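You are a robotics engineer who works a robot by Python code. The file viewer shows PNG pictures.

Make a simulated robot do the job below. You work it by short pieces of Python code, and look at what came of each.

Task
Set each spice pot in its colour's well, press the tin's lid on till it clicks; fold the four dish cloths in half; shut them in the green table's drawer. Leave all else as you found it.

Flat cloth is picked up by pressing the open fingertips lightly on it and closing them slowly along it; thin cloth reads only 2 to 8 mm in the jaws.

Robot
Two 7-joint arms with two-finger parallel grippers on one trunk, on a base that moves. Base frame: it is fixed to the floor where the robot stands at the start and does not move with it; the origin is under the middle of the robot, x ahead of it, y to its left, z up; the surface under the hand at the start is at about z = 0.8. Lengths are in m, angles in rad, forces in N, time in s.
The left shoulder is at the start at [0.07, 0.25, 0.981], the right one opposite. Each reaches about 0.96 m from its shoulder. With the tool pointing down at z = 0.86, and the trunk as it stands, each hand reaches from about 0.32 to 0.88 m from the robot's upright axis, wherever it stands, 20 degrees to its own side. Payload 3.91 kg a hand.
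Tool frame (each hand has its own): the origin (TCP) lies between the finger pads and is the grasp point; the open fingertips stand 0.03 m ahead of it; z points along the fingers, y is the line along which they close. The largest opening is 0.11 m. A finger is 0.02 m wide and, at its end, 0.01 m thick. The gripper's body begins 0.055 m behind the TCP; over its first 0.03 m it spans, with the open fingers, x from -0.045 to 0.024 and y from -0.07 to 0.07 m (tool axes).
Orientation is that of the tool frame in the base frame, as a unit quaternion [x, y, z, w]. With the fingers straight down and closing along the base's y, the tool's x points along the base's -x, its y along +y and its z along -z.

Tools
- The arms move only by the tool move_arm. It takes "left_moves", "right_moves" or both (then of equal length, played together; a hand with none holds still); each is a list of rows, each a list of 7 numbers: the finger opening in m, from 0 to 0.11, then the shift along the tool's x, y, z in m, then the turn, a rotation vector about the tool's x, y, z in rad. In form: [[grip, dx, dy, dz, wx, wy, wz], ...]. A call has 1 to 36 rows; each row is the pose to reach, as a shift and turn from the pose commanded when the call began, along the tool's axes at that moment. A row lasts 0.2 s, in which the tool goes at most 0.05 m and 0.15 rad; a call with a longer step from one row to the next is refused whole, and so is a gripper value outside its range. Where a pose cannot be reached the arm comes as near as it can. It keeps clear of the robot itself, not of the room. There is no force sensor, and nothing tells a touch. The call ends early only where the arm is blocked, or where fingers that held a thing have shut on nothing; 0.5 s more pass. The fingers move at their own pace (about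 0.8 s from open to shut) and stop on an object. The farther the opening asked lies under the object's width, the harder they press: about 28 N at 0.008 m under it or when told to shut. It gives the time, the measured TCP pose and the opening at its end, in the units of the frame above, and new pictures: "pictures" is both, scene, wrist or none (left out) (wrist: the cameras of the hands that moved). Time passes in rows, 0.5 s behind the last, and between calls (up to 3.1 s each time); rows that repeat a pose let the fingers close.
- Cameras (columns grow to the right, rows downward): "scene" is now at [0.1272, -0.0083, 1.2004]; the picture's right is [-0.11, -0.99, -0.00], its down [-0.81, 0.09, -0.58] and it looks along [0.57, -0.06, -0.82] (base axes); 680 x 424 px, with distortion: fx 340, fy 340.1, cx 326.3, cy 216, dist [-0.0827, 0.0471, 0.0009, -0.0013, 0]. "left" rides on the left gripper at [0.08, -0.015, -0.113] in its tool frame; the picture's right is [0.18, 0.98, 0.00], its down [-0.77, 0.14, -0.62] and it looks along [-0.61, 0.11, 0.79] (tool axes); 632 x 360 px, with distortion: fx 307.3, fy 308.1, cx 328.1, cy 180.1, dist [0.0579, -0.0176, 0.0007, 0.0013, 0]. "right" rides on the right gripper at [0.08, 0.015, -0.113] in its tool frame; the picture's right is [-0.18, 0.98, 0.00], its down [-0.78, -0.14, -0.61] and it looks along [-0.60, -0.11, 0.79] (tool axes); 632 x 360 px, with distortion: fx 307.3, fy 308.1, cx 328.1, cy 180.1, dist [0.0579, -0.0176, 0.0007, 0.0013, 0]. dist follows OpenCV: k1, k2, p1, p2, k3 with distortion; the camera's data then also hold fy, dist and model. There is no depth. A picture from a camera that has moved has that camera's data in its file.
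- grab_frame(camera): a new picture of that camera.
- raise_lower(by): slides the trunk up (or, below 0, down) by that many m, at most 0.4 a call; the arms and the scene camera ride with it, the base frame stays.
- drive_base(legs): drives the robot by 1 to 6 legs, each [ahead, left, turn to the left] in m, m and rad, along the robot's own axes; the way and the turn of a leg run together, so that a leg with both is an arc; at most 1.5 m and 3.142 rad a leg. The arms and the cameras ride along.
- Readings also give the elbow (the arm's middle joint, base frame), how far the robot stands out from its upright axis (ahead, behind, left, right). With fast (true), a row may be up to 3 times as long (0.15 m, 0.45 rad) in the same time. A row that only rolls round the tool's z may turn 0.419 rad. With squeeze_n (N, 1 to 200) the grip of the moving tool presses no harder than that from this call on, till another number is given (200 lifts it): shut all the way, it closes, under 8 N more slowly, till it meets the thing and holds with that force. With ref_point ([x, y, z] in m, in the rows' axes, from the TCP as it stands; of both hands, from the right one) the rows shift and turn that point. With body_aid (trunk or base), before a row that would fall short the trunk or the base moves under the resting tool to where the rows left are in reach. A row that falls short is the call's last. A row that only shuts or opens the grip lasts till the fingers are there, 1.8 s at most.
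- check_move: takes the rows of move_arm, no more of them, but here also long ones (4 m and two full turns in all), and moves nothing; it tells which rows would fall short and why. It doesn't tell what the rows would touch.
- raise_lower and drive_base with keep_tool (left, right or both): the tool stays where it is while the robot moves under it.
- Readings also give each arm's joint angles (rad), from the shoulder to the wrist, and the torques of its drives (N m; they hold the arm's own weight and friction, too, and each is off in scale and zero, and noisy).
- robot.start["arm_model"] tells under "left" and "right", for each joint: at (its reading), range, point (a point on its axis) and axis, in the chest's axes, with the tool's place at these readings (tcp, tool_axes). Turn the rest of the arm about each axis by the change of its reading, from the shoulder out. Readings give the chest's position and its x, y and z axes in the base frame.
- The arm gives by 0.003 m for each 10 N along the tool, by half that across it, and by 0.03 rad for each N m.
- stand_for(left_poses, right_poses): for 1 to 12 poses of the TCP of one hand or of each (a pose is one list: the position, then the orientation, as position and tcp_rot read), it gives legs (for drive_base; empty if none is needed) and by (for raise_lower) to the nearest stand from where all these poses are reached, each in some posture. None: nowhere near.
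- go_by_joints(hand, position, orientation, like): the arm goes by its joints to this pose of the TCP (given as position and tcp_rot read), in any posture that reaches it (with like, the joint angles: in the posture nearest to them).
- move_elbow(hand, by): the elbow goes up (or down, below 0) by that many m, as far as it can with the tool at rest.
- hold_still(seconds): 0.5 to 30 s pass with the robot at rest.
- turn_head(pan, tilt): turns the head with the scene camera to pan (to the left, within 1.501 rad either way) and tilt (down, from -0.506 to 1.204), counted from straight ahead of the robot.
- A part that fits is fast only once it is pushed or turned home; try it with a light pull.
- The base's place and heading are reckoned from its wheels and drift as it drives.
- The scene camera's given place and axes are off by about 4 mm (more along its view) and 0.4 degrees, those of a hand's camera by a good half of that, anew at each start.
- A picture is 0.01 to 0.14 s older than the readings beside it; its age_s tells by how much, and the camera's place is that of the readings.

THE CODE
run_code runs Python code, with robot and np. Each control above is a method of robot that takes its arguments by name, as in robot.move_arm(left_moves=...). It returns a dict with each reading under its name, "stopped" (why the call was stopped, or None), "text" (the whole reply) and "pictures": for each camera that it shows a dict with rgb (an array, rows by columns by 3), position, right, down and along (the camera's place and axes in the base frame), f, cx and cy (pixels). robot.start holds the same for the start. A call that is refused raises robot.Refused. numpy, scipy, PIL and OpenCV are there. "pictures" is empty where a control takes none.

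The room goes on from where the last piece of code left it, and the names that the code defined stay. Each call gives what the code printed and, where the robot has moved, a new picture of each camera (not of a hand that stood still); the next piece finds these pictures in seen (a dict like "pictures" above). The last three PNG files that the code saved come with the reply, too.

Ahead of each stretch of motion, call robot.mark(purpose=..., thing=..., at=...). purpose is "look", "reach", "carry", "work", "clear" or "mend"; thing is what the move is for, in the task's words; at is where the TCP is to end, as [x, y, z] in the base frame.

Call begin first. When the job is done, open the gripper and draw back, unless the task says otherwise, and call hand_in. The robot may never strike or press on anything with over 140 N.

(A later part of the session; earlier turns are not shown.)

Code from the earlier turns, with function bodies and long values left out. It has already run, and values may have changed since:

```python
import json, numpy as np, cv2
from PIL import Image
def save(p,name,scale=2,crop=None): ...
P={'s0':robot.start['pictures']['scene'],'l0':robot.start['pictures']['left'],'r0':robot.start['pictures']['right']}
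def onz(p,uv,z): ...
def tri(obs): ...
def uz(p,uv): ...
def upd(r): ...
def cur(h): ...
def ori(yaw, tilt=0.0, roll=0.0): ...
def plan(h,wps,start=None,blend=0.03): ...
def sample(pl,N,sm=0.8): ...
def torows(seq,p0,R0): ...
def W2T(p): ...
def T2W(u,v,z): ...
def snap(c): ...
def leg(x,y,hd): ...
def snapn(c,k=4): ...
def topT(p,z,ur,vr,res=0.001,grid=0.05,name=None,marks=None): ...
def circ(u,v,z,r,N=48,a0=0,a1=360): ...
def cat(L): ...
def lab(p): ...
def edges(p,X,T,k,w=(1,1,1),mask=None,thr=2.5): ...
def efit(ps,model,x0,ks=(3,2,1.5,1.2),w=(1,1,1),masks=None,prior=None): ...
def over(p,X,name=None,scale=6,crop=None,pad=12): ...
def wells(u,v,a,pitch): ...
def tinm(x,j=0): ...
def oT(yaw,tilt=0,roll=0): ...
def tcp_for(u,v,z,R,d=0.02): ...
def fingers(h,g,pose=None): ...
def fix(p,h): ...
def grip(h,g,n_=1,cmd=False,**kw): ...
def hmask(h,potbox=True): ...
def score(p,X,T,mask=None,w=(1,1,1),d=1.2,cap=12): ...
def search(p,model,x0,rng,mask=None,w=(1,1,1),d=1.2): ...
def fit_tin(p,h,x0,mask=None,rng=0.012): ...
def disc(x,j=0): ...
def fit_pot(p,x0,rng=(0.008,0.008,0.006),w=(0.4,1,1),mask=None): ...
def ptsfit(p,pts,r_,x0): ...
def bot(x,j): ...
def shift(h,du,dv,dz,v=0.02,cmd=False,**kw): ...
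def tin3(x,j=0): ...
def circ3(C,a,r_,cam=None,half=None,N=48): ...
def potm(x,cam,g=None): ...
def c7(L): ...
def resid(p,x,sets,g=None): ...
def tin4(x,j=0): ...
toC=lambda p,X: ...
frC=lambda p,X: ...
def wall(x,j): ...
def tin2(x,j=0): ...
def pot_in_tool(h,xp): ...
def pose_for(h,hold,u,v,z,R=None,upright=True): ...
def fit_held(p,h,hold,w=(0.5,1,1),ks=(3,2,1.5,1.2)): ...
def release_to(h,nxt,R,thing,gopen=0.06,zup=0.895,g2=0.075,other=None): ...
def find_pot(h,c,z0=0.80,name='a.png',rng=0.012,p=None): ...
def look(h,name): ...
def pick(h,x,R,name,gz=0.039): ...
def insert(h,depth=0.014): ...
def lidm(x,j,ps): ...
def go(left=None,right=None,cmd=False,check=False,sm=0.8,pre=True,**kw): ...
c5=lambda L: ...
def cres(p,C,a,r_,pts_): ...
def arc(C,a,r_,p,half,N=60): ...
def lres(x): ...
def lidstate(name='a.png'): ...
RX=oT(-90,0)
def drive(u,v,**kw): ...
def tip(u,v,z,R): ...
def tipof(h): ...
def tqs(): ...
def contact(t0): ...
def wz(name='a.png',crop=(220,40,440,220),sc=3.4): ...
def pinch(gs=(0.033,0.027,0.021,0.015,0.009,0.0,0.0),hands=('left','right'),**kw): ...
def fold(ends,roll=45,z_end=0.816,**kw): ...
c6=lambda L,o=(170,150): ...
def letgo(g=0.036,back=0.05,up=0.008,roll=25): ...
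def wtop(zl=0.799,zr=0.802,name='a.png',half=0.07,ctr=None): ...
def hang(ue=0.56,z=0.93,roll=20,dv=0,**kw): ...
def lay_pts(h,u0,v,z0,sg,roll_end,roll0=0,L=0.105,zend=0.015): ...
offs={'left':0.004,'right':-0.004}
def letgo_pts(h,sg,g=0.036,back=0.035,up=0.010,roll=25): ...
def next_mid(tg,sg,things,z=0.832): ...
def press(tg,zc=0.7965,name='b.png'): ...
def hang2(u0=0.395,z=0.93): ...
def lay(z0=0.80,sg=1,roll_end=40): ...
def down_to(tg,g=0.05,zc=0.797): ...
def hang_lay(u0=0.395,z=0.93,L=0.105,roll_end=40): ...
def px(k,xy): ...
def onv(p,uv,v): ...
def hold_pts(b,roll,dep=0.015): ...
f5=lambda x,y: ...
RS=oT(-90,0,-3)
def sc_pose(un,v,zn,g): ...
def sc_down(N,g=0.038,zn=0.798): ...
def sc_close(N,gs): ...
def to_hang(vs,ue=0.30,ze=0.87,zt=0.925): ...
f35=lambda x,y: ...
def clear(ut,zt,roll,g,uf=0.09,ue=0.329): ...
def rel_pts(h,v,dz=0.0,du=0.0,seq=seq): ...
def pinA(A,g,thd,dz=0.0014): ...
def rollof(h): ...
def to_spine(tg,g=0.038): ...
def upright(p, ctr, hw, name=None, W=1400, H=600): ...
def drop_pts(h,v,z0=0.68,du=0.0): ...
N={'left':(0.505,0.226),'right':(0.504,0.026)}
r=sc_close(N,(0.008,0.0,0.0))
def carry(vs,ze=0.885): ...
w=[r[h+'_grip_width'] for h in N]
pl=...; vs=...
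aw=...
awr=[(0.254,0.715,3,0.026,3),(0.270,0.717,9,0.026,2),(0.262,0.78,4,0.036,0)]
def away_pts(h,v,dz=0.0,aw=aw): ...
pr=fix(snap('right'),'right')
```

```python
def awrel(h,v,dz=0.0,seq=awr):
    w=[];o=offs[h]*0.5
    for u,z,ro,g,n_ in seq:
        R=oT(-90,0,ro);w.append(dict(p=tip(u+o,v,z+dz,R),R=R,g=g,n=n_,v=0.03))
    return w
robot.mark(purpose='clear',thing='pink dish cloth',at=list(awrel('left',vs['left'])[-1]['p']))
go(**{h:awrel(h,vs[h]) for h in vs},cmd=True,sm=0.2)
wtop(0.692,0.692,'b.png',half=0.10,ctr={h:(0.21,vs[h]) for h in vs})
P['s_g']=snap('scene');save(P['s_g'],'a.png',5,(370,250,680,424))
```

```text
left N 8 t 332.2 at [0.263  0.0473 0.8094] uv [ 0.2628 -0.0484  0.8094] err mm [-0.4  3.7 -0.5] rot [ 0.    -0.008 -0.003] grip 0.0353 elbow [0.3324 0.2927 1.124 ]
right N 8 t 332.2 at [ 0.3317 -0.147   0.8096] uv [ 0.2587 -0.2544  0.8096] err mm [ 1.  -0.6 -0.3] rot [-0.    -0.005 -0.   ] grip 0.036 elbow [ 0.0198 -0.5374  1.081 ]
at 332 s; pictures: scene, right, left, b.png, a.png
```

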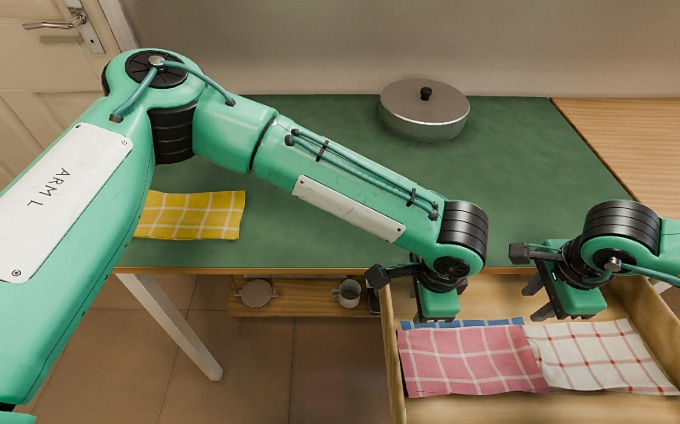

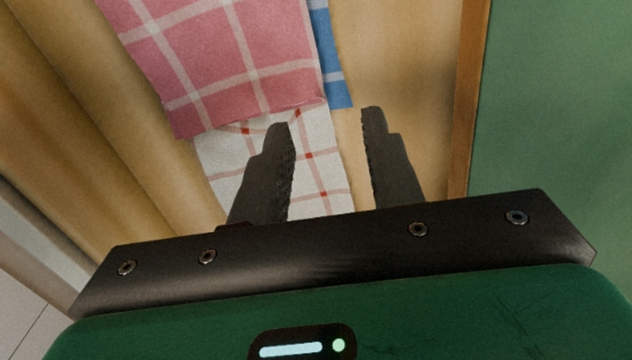

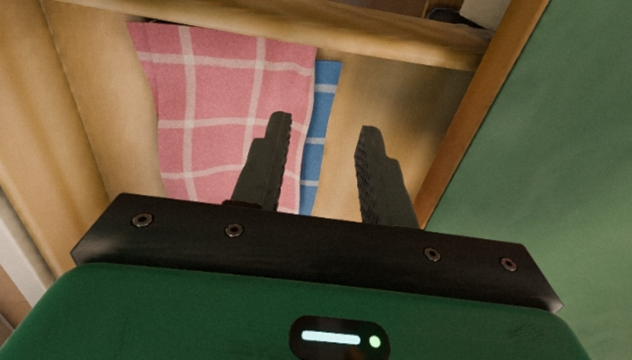

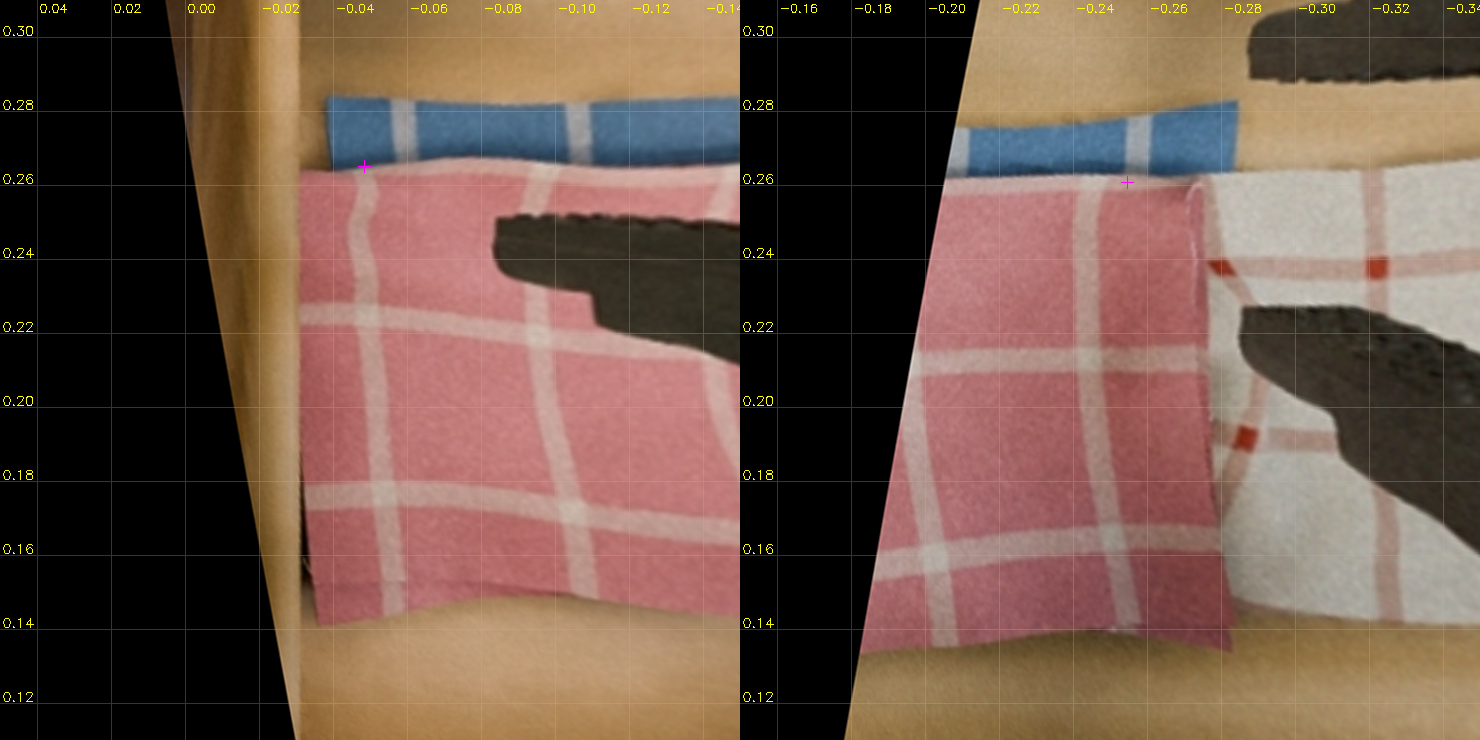

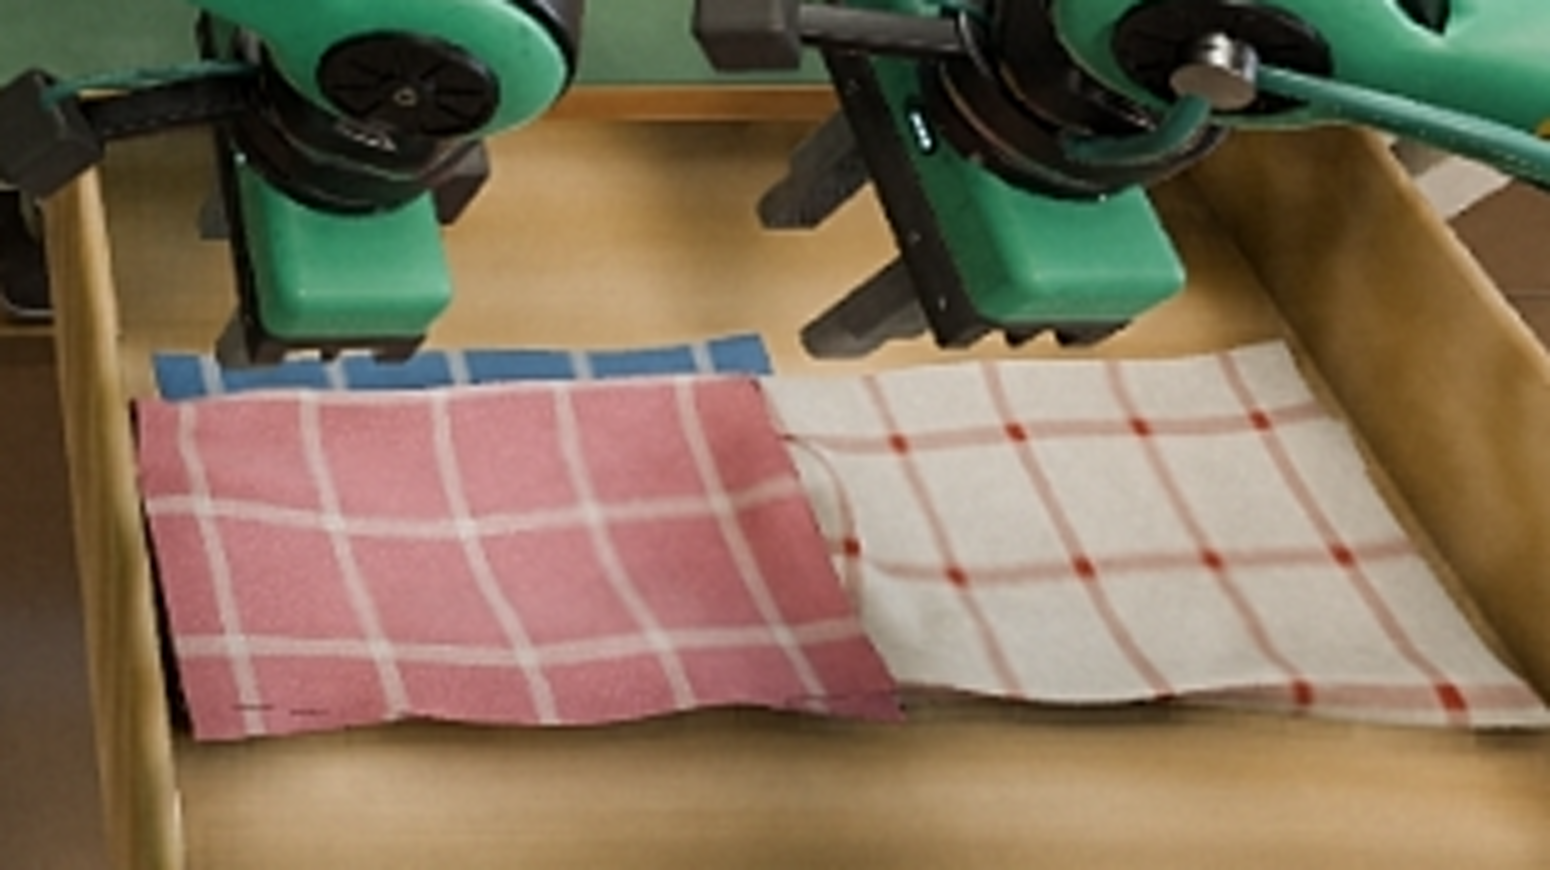

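```python
tg={'left':(0.524,0.503),'right':(0.518,0.305)}
robot.mark(purpose='reach',thing='yellow dish cloth',at=list(tip(*tg['left'],0.80,RS)))
a={}
for h in tg:
    s0=tipof(h);dv=tg[h][1]-s0[1]
    a[h]=[dict(p=tip(0.27,s0[1]+0.03,0.835,RX),R=RX,n=2),dict(p=tip(0.36,s0[1]+0.4*dv,0.87,RX),g=0.038,n=5.5),dict(p=tip(tg[h][0]-0.025,s0[1]+0.94*dv,0.862,RX),n=7.5),dict(p=tip(*tg[h],0.835,RS),R=RS,n=2.5)]
for h in a:
    for w in a[h]: w['v']=0.047
go(**a)
wtop(0.803,0.803,'b.png',half=0.07,ctr={h:(tg[h][0]-0.04,tg[h][1]) for h in tg})
wz('a.png')
P['s_y']=snap('scene');save(P['s_y'],'c.png',5,(370,250,680,424))
```

```text
left N 18 t 337.1 at [0.313  0.6554 0.8655] uv [0.5238 0.5031 0.8655] err mm [-1.7 -0.5  0.5] rot [0.001 0.002 0.001] grip 0.0385 elbow [0.1995 0.6547 1.1292]
right N 18 t 337.1 at [0.3791 0.4691 0.8647] uv [0.52   0.3055 0.8647] err mm [ 0.3  0.6 -0.3] rot [-0.005 -0.001 -0.003] grip 0.036 elbow [0.3109 0.0027 1.079 ]
at 337 s; pictures: scene, right, left, b.png, a.png, c.png
```

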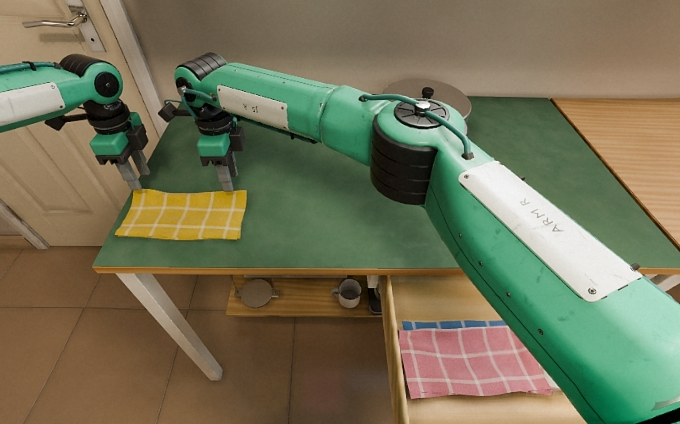

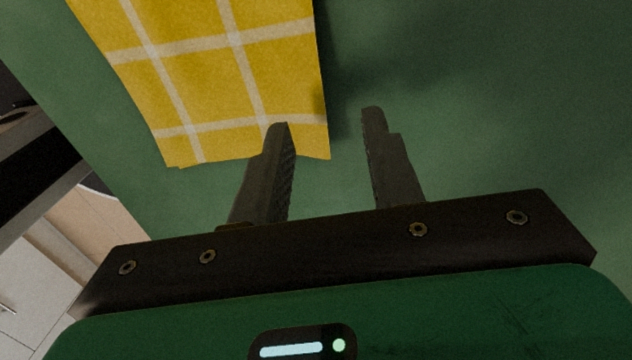

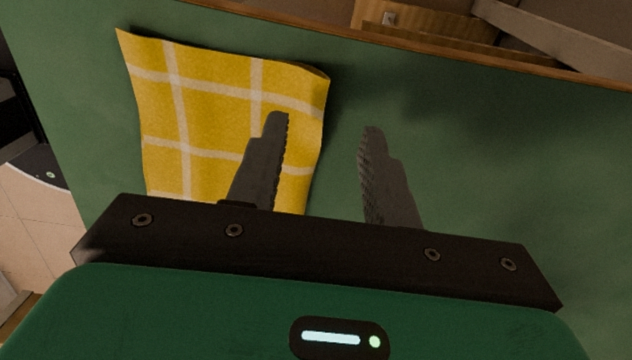

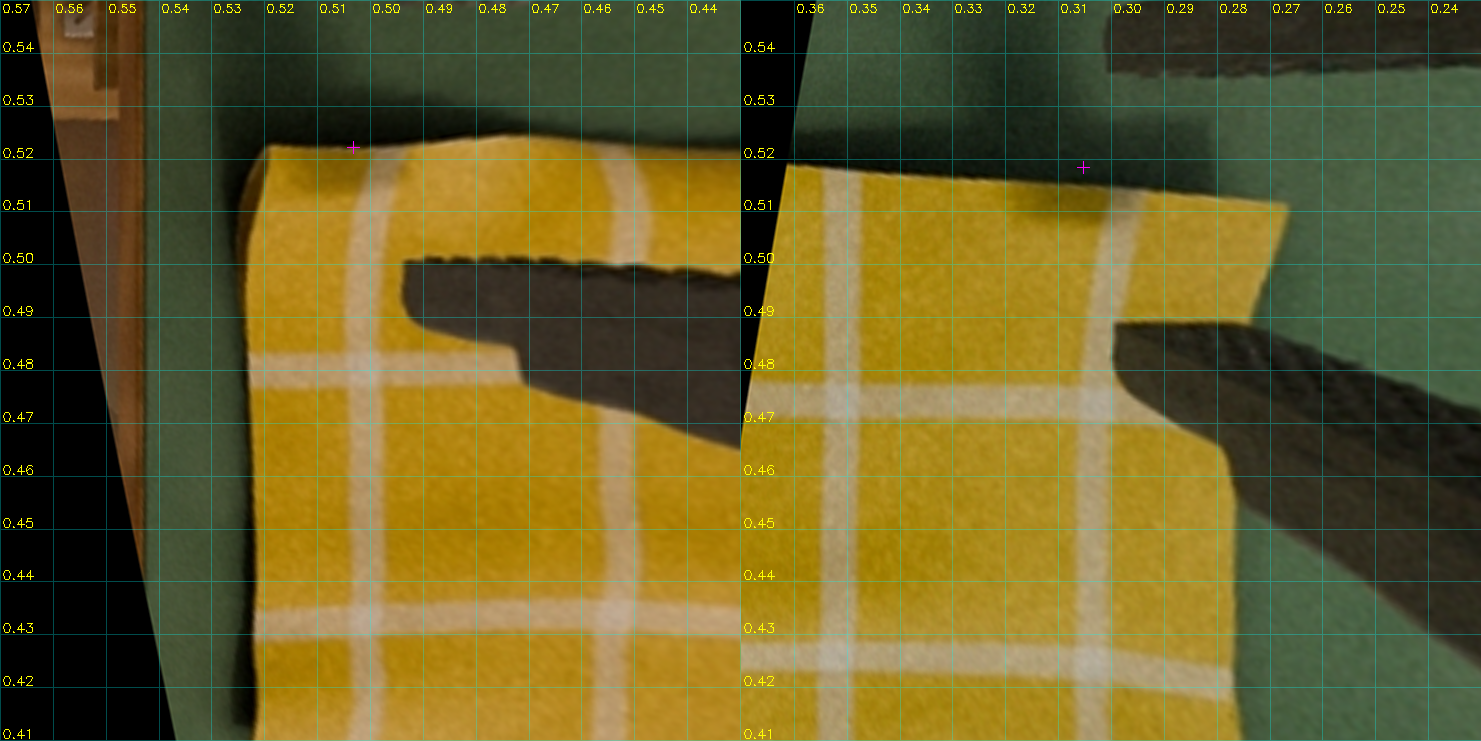

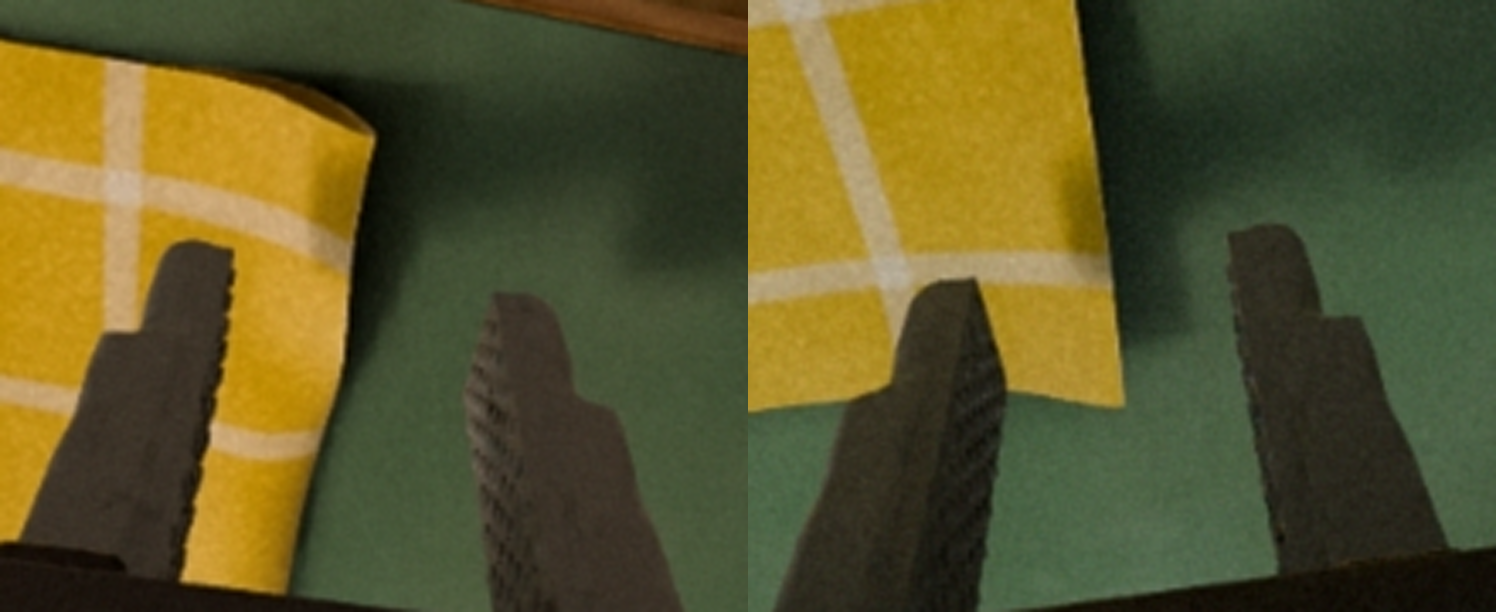

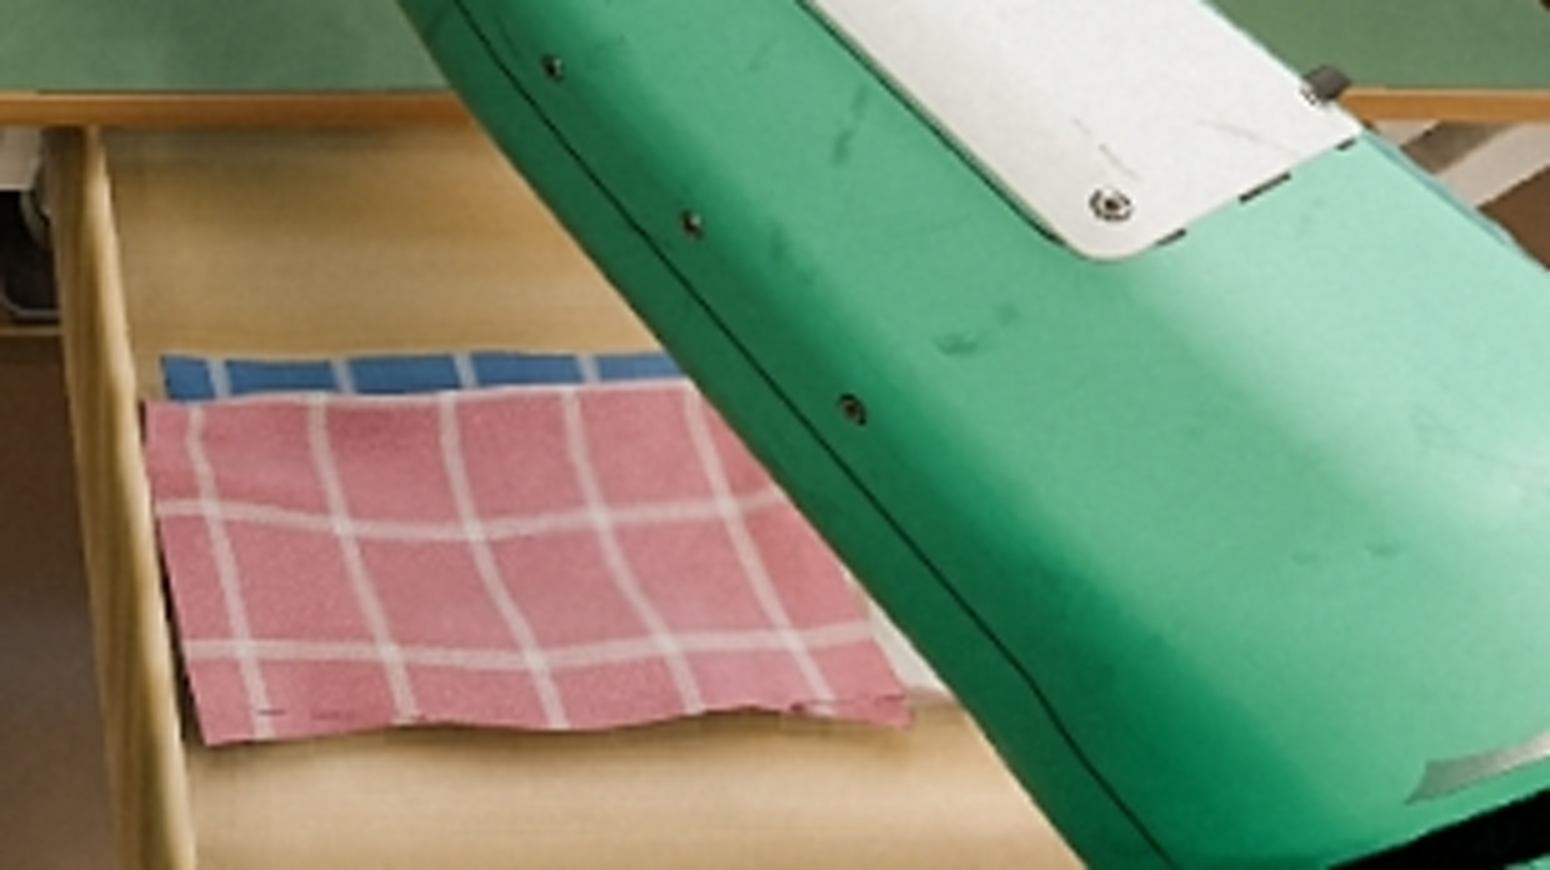

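```python
N={'left':(0.503,0.502),'right':(0.496,0.304)}
robot.mark(purpose='reach',thing='yellow dish cloth',at=list(sc_pose(*N['left'],0.798,0.038)['p']))
ok=sc_down(N,g=0.037,zn=0.7975)
wz('c.png',(260,40,420,190),4.6)
if ok:
    robot.mark(purpose='work',thing='yellow dish cloth',at=list(sc_pose(*N['left'],0.798,0.003)['p']))
    sc_close(N,(0.031,0.025,0.019,0.013,0.007,0.0,0.0))
wz('a.png',(260,70,400,190),5.3)
```

```text
{'left': (array([0.5208, 0.5017, 0.7982]), np.float64(1.7)), 'right': (array([0.5141, 0.3042, 0.7983]), np.float64(1.8))}
{'left': (array([0.506 , 0.5009, 0.7993]), np.float64(2.0), 0.0024), 'right': (array([0.4986, 0.3043, 0.7989]), np.float64(1.6), 0.0024)}
at 340 s; pictures: scene, right, left, c.png, a.png
```

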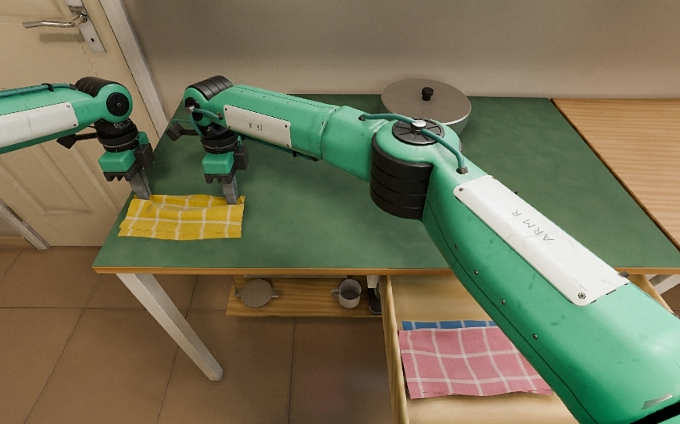

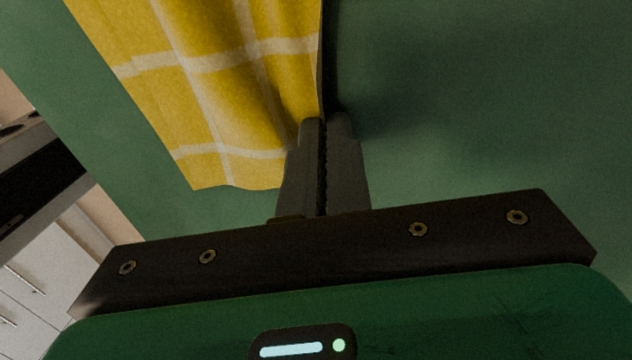

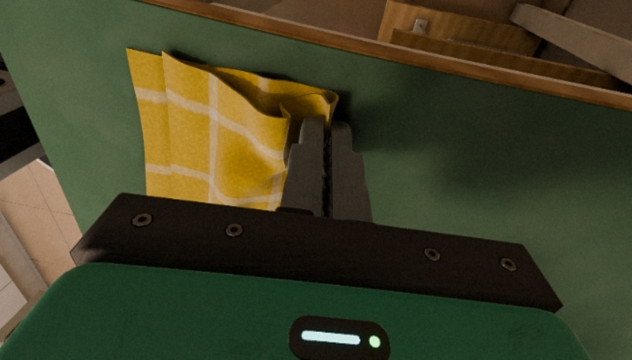

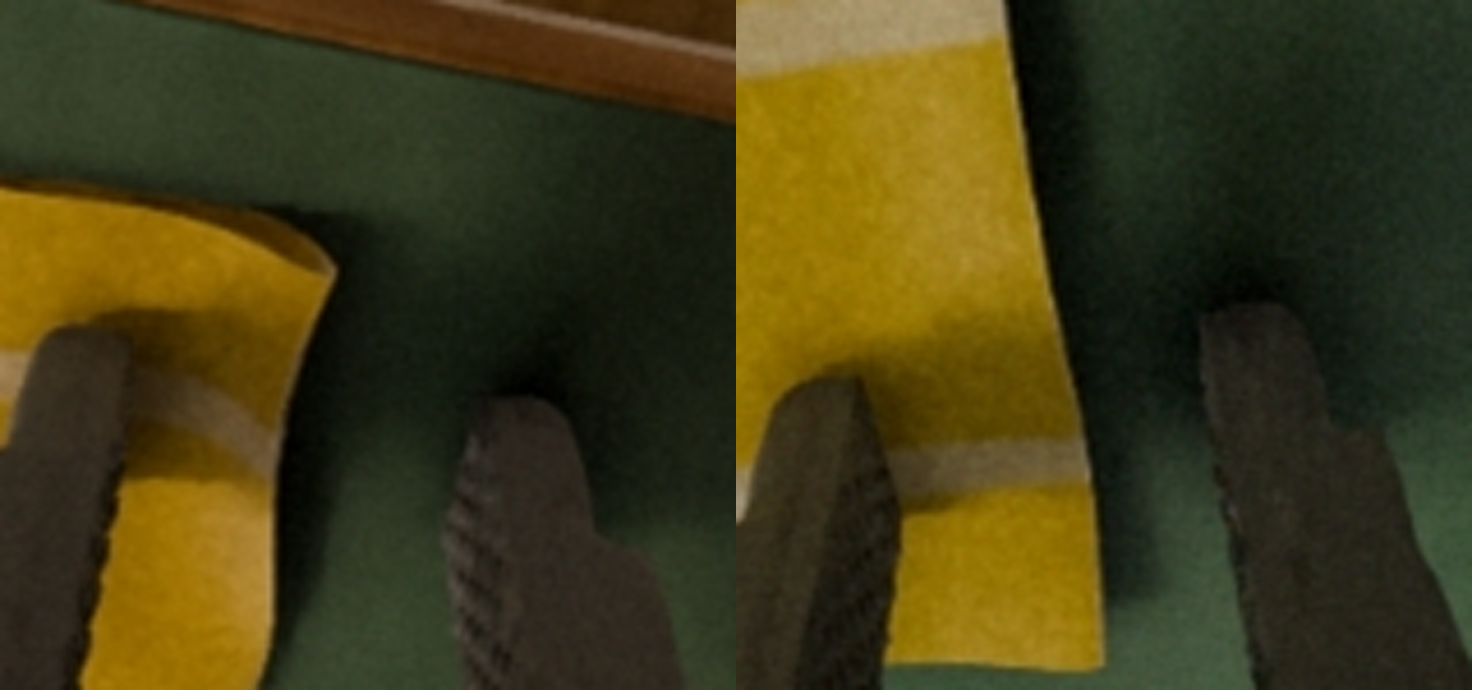

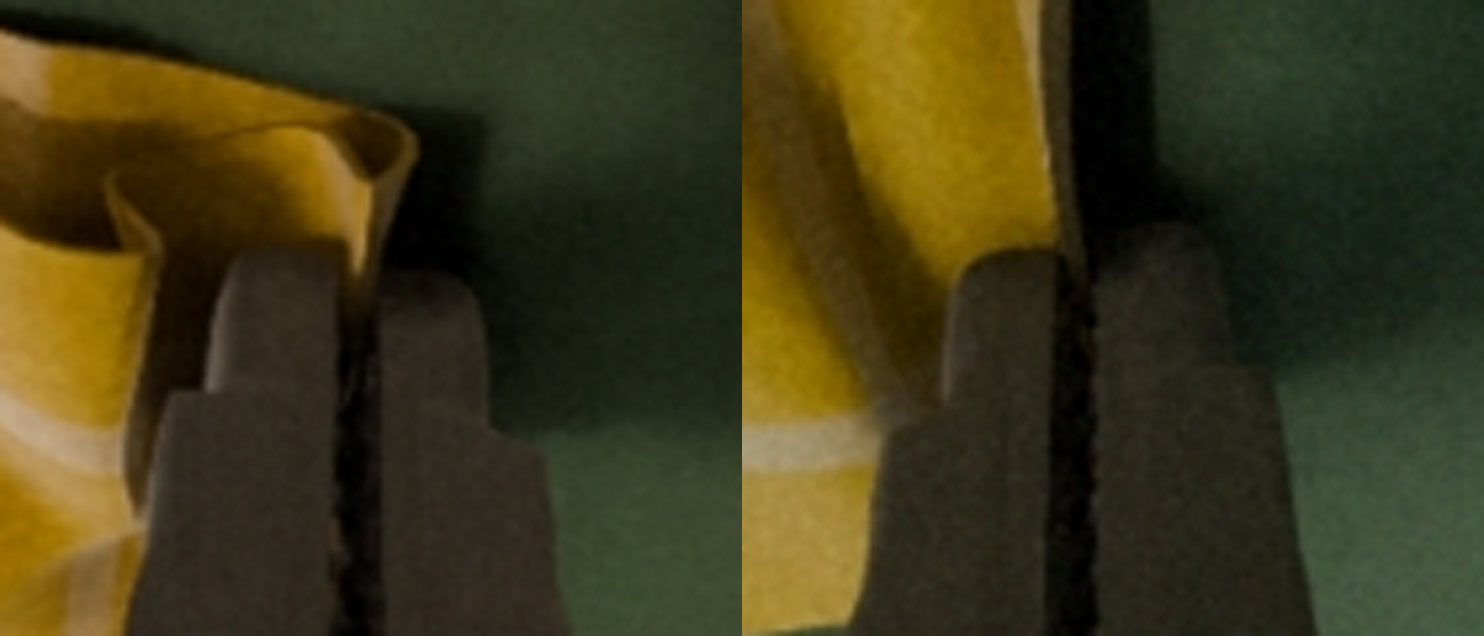

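```python
robot.mark(purpose='carry',thing='yellow dish cloth',at=list(tip(0.24,-0.275,0.72,RX)))
vs={'left':0.2,'right':0.002};a={}
for h in vs:
    s0=tipof(h);o=offs[h]*0.75
    a[h]=[dict(p=tip(s0[0]-0.012,s0[1],0.845,RX),R=RX,v=0.016),dict(p=tip(s0[0]-0.05,s0[1],0.895,RX),v=0.02),dict(p=tip(0.405+o,s0[1]-0.03,0.935,RX),v=0.022),
          dict(p=tip(0.385+o,vs[h]+0.04,0.937,RX),v=0.04),dict(p=tip(0.38+o,vs[h],0.937,RX),v=0.022)]
go(**a)
P['s_g']=snap('scene');save(P['s_g'],'a.png',6,(210,140,450,290));wz('b.png',(240,0,420,160),4.1)
```

```text
left N 17 t 344.2 at [0.2874 0.3201 0.9651] uv [0.3817 0.1984 0.9651] err mm [-0.6 -2.  -1.9] rot [ 0.001  0.009 -0.   ] grip 0.0024 elbow [0.2702 0.5501 1.2008]
right N 17 t 344.2 at [0.3526 0.1328 0.9669] uv [0.3768 0.0001 0.9669] err mm [ 0.5 -1.9 -0.1] rot [-0.003  0.009  0.003] grip 0.0024 elbow [ 0.2784 -0.3558  1.135 ]
at 345 s; pictures: scene, right, left, a.png, b.png
```

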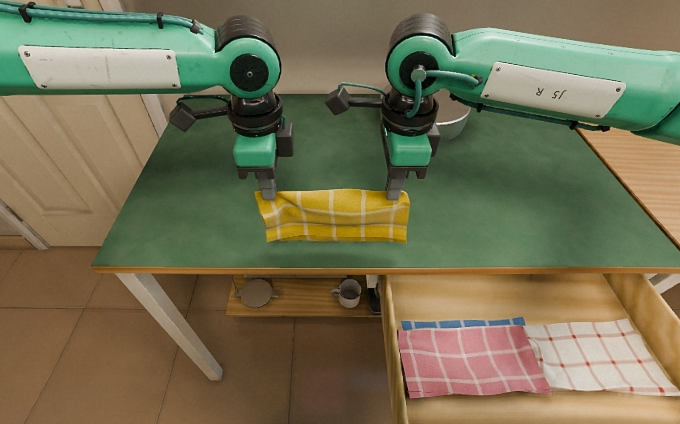

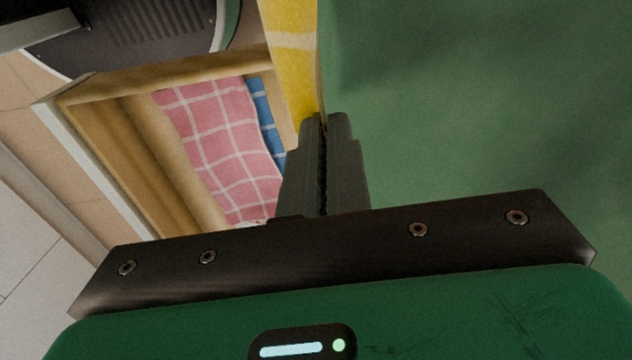

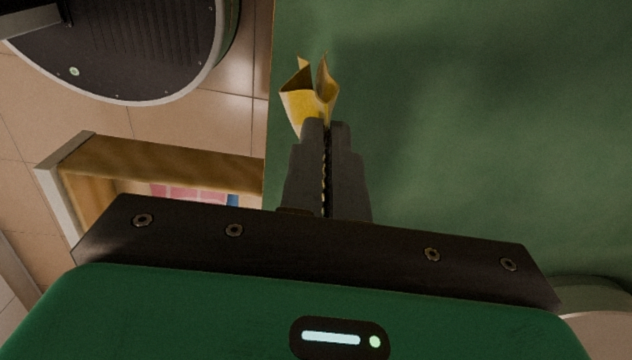

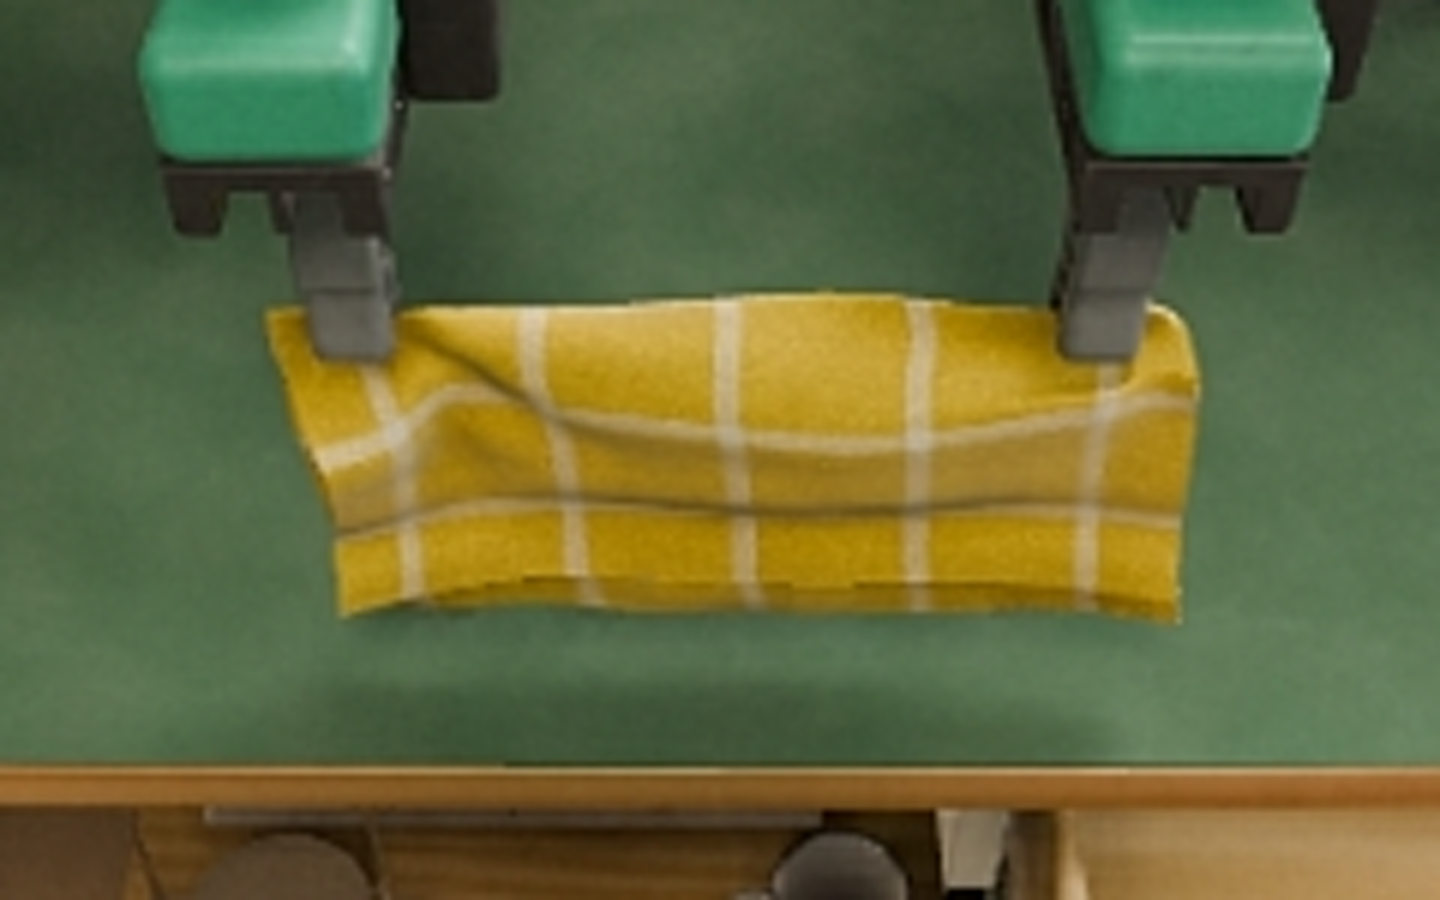

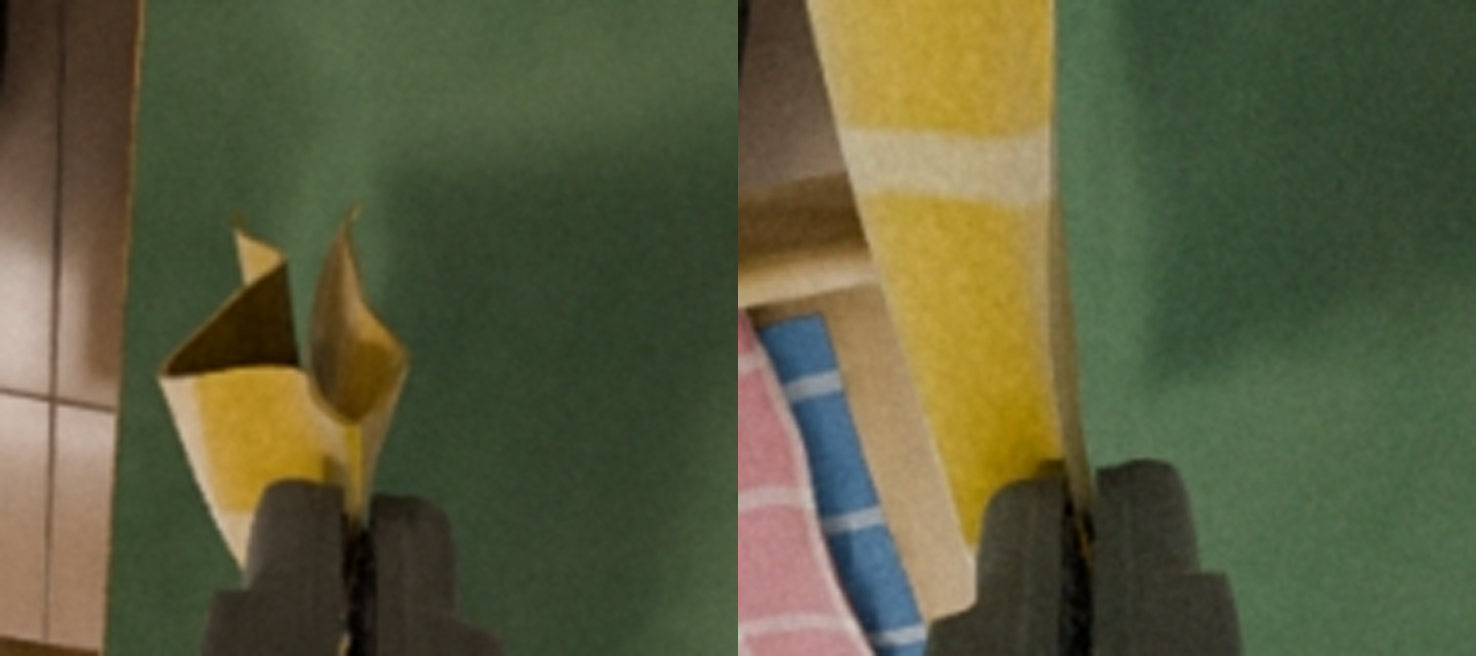

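```python
r=drive(-0.21,-0.30)
print(r['stopped'],tipof('left'),tipof('right'))
P['s_g']=snap('scene');save(P['s_g'],'a.png',3.5,(140,130,500,424));wz('b.png',(240,0,420,160),4.1)
pl=fix(snap('left'),'left');pr=fix(snap('right'),'right')
ims=[topT(pl,0.798,(0.28,0.38),(-0.35,-0.13),0.0003,0.01),topT(pr,0.798,(0.28,0.38),(-0.55,-0.33),0.0003,0.01)]
ims2=[topT(pl,0.766,(0.03,0.13),(-0.45,-0.23),0.0003,0.01),topT(pr,0.684,(0.10,0.30),(-0.55,-0.33),0.0003,0.01)[:334]]
m=min(i.shape[0] for i in ims+ims2);k=min(i.shape[1] for i in ims+ims2)
Image.fromarray(np.vstack([np.hstack([i[:m,:k] for i in ims]),np.hstack([i[:m,:k] for i in ims2])])).save('c.png')
```

```text
base [-0.2098 -0.3033  0.    ] 0.0598313249723752 t 347.6
None [ 0.303  -0.2058  0.9341] [ 0.2971 -0.4041  0.9364]
at 348 s; pictures: scene, right, left, a.png, b.png, c.png
```

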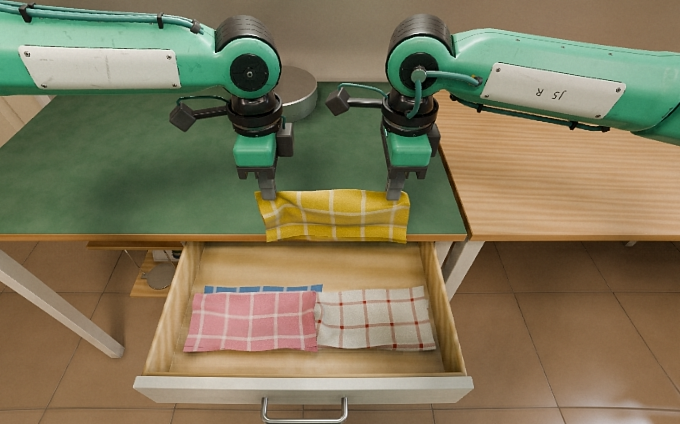

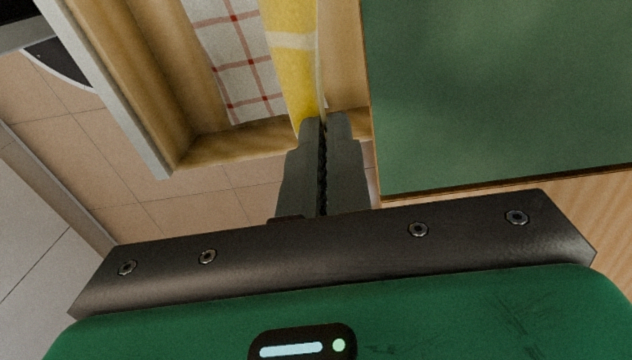

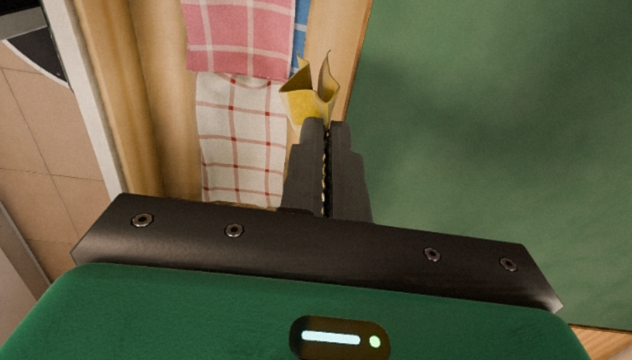

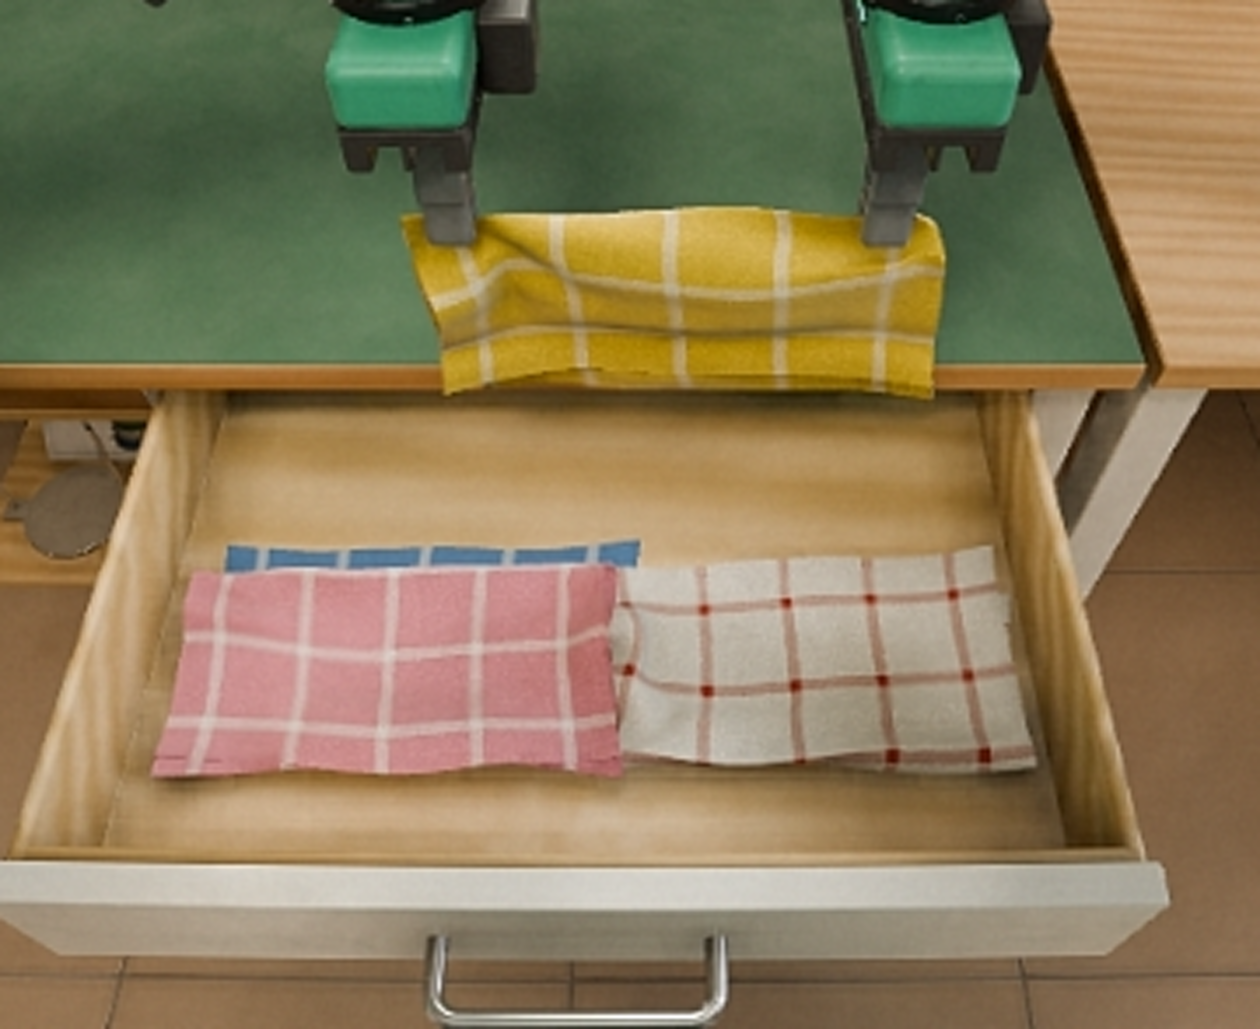

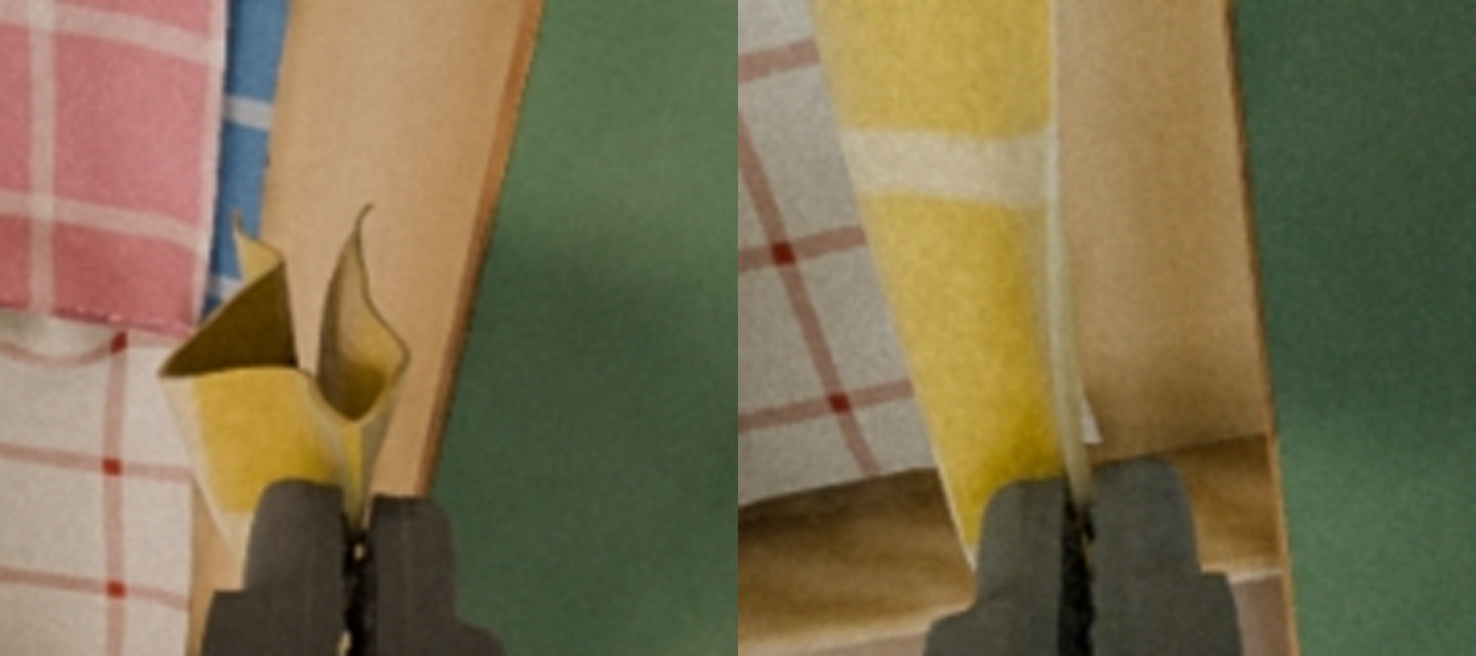

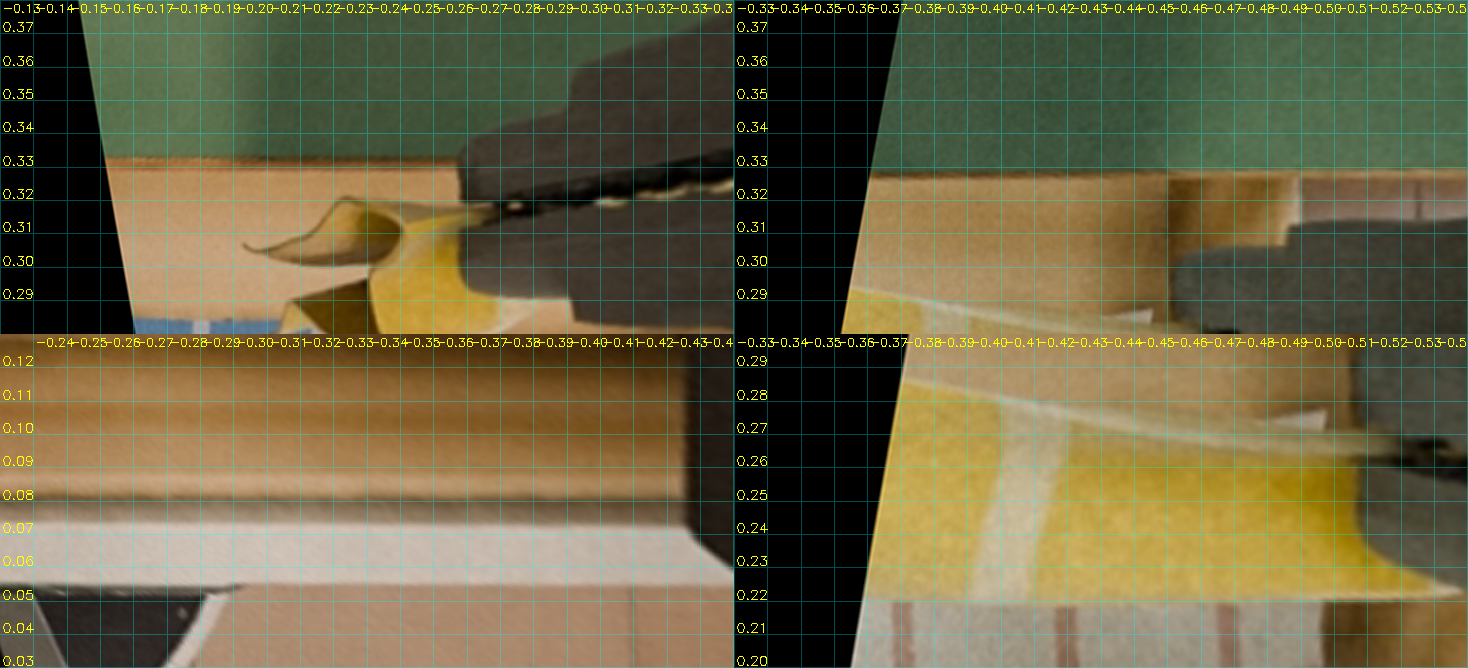

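```python
vs={'left':-0.264,'right':-0.4625};dzs={'left':0.008,'right':0.0}
aw2=[(0.275,0.895,-3,0.024)]+[(u-0.002,z,ro,sp) for u,z,ro,sp in aw]
robot.mark(purpose='carry',thing='yellow dish cloth',at=list(away_pts('left',vs['left'],dzs['left'],aw2)[-1]['p']))
a={}
for h in vs:
    w=away_pts(h,vs[h],dzs[h],aw2);w[0]['p']=w[0]['p']+T2W(0,0.015,0);a[h]=w
    for x in w: x['n']=0
# same timing for both hands
for wl,wr in zip(a['left'][:1],a['right'][:1]): wl['n']=wr['n']=3.2
go(**a,sm=0.6)
P['s_g']=snap('scene');save(P['s_g'],'a.png',5,(170,240,480,400))
wtop(0.692,0.689,'b.png',half=0.10,ctr={h:(0.19,vs[h]) for h in vs})
```

```text
left N 24 t 354.2 at [ 0.3204 -0.1613  0.7503] uv [ 0.2431 -0.2638  0.7503] err mm [-0.1  0.2  0.4] rot [-0.004  0.003 -0.   ] grip 0.0024 elbow [0.2374 0.0772 1.088 ]
right N 24 t 354.2 at [ 0.3874 -0.3476  0.7415] uv [ 0.2401 -0.4618  0.7415] err mm [ 0.7  1.  -0.4] rot [ 0.004 -0.    -0.003] grip 0.0024 elbow [ 0.1544 -0.8103  1.02  ]
at 354 s; pictures: scene, right, left, a.png, b.png
```

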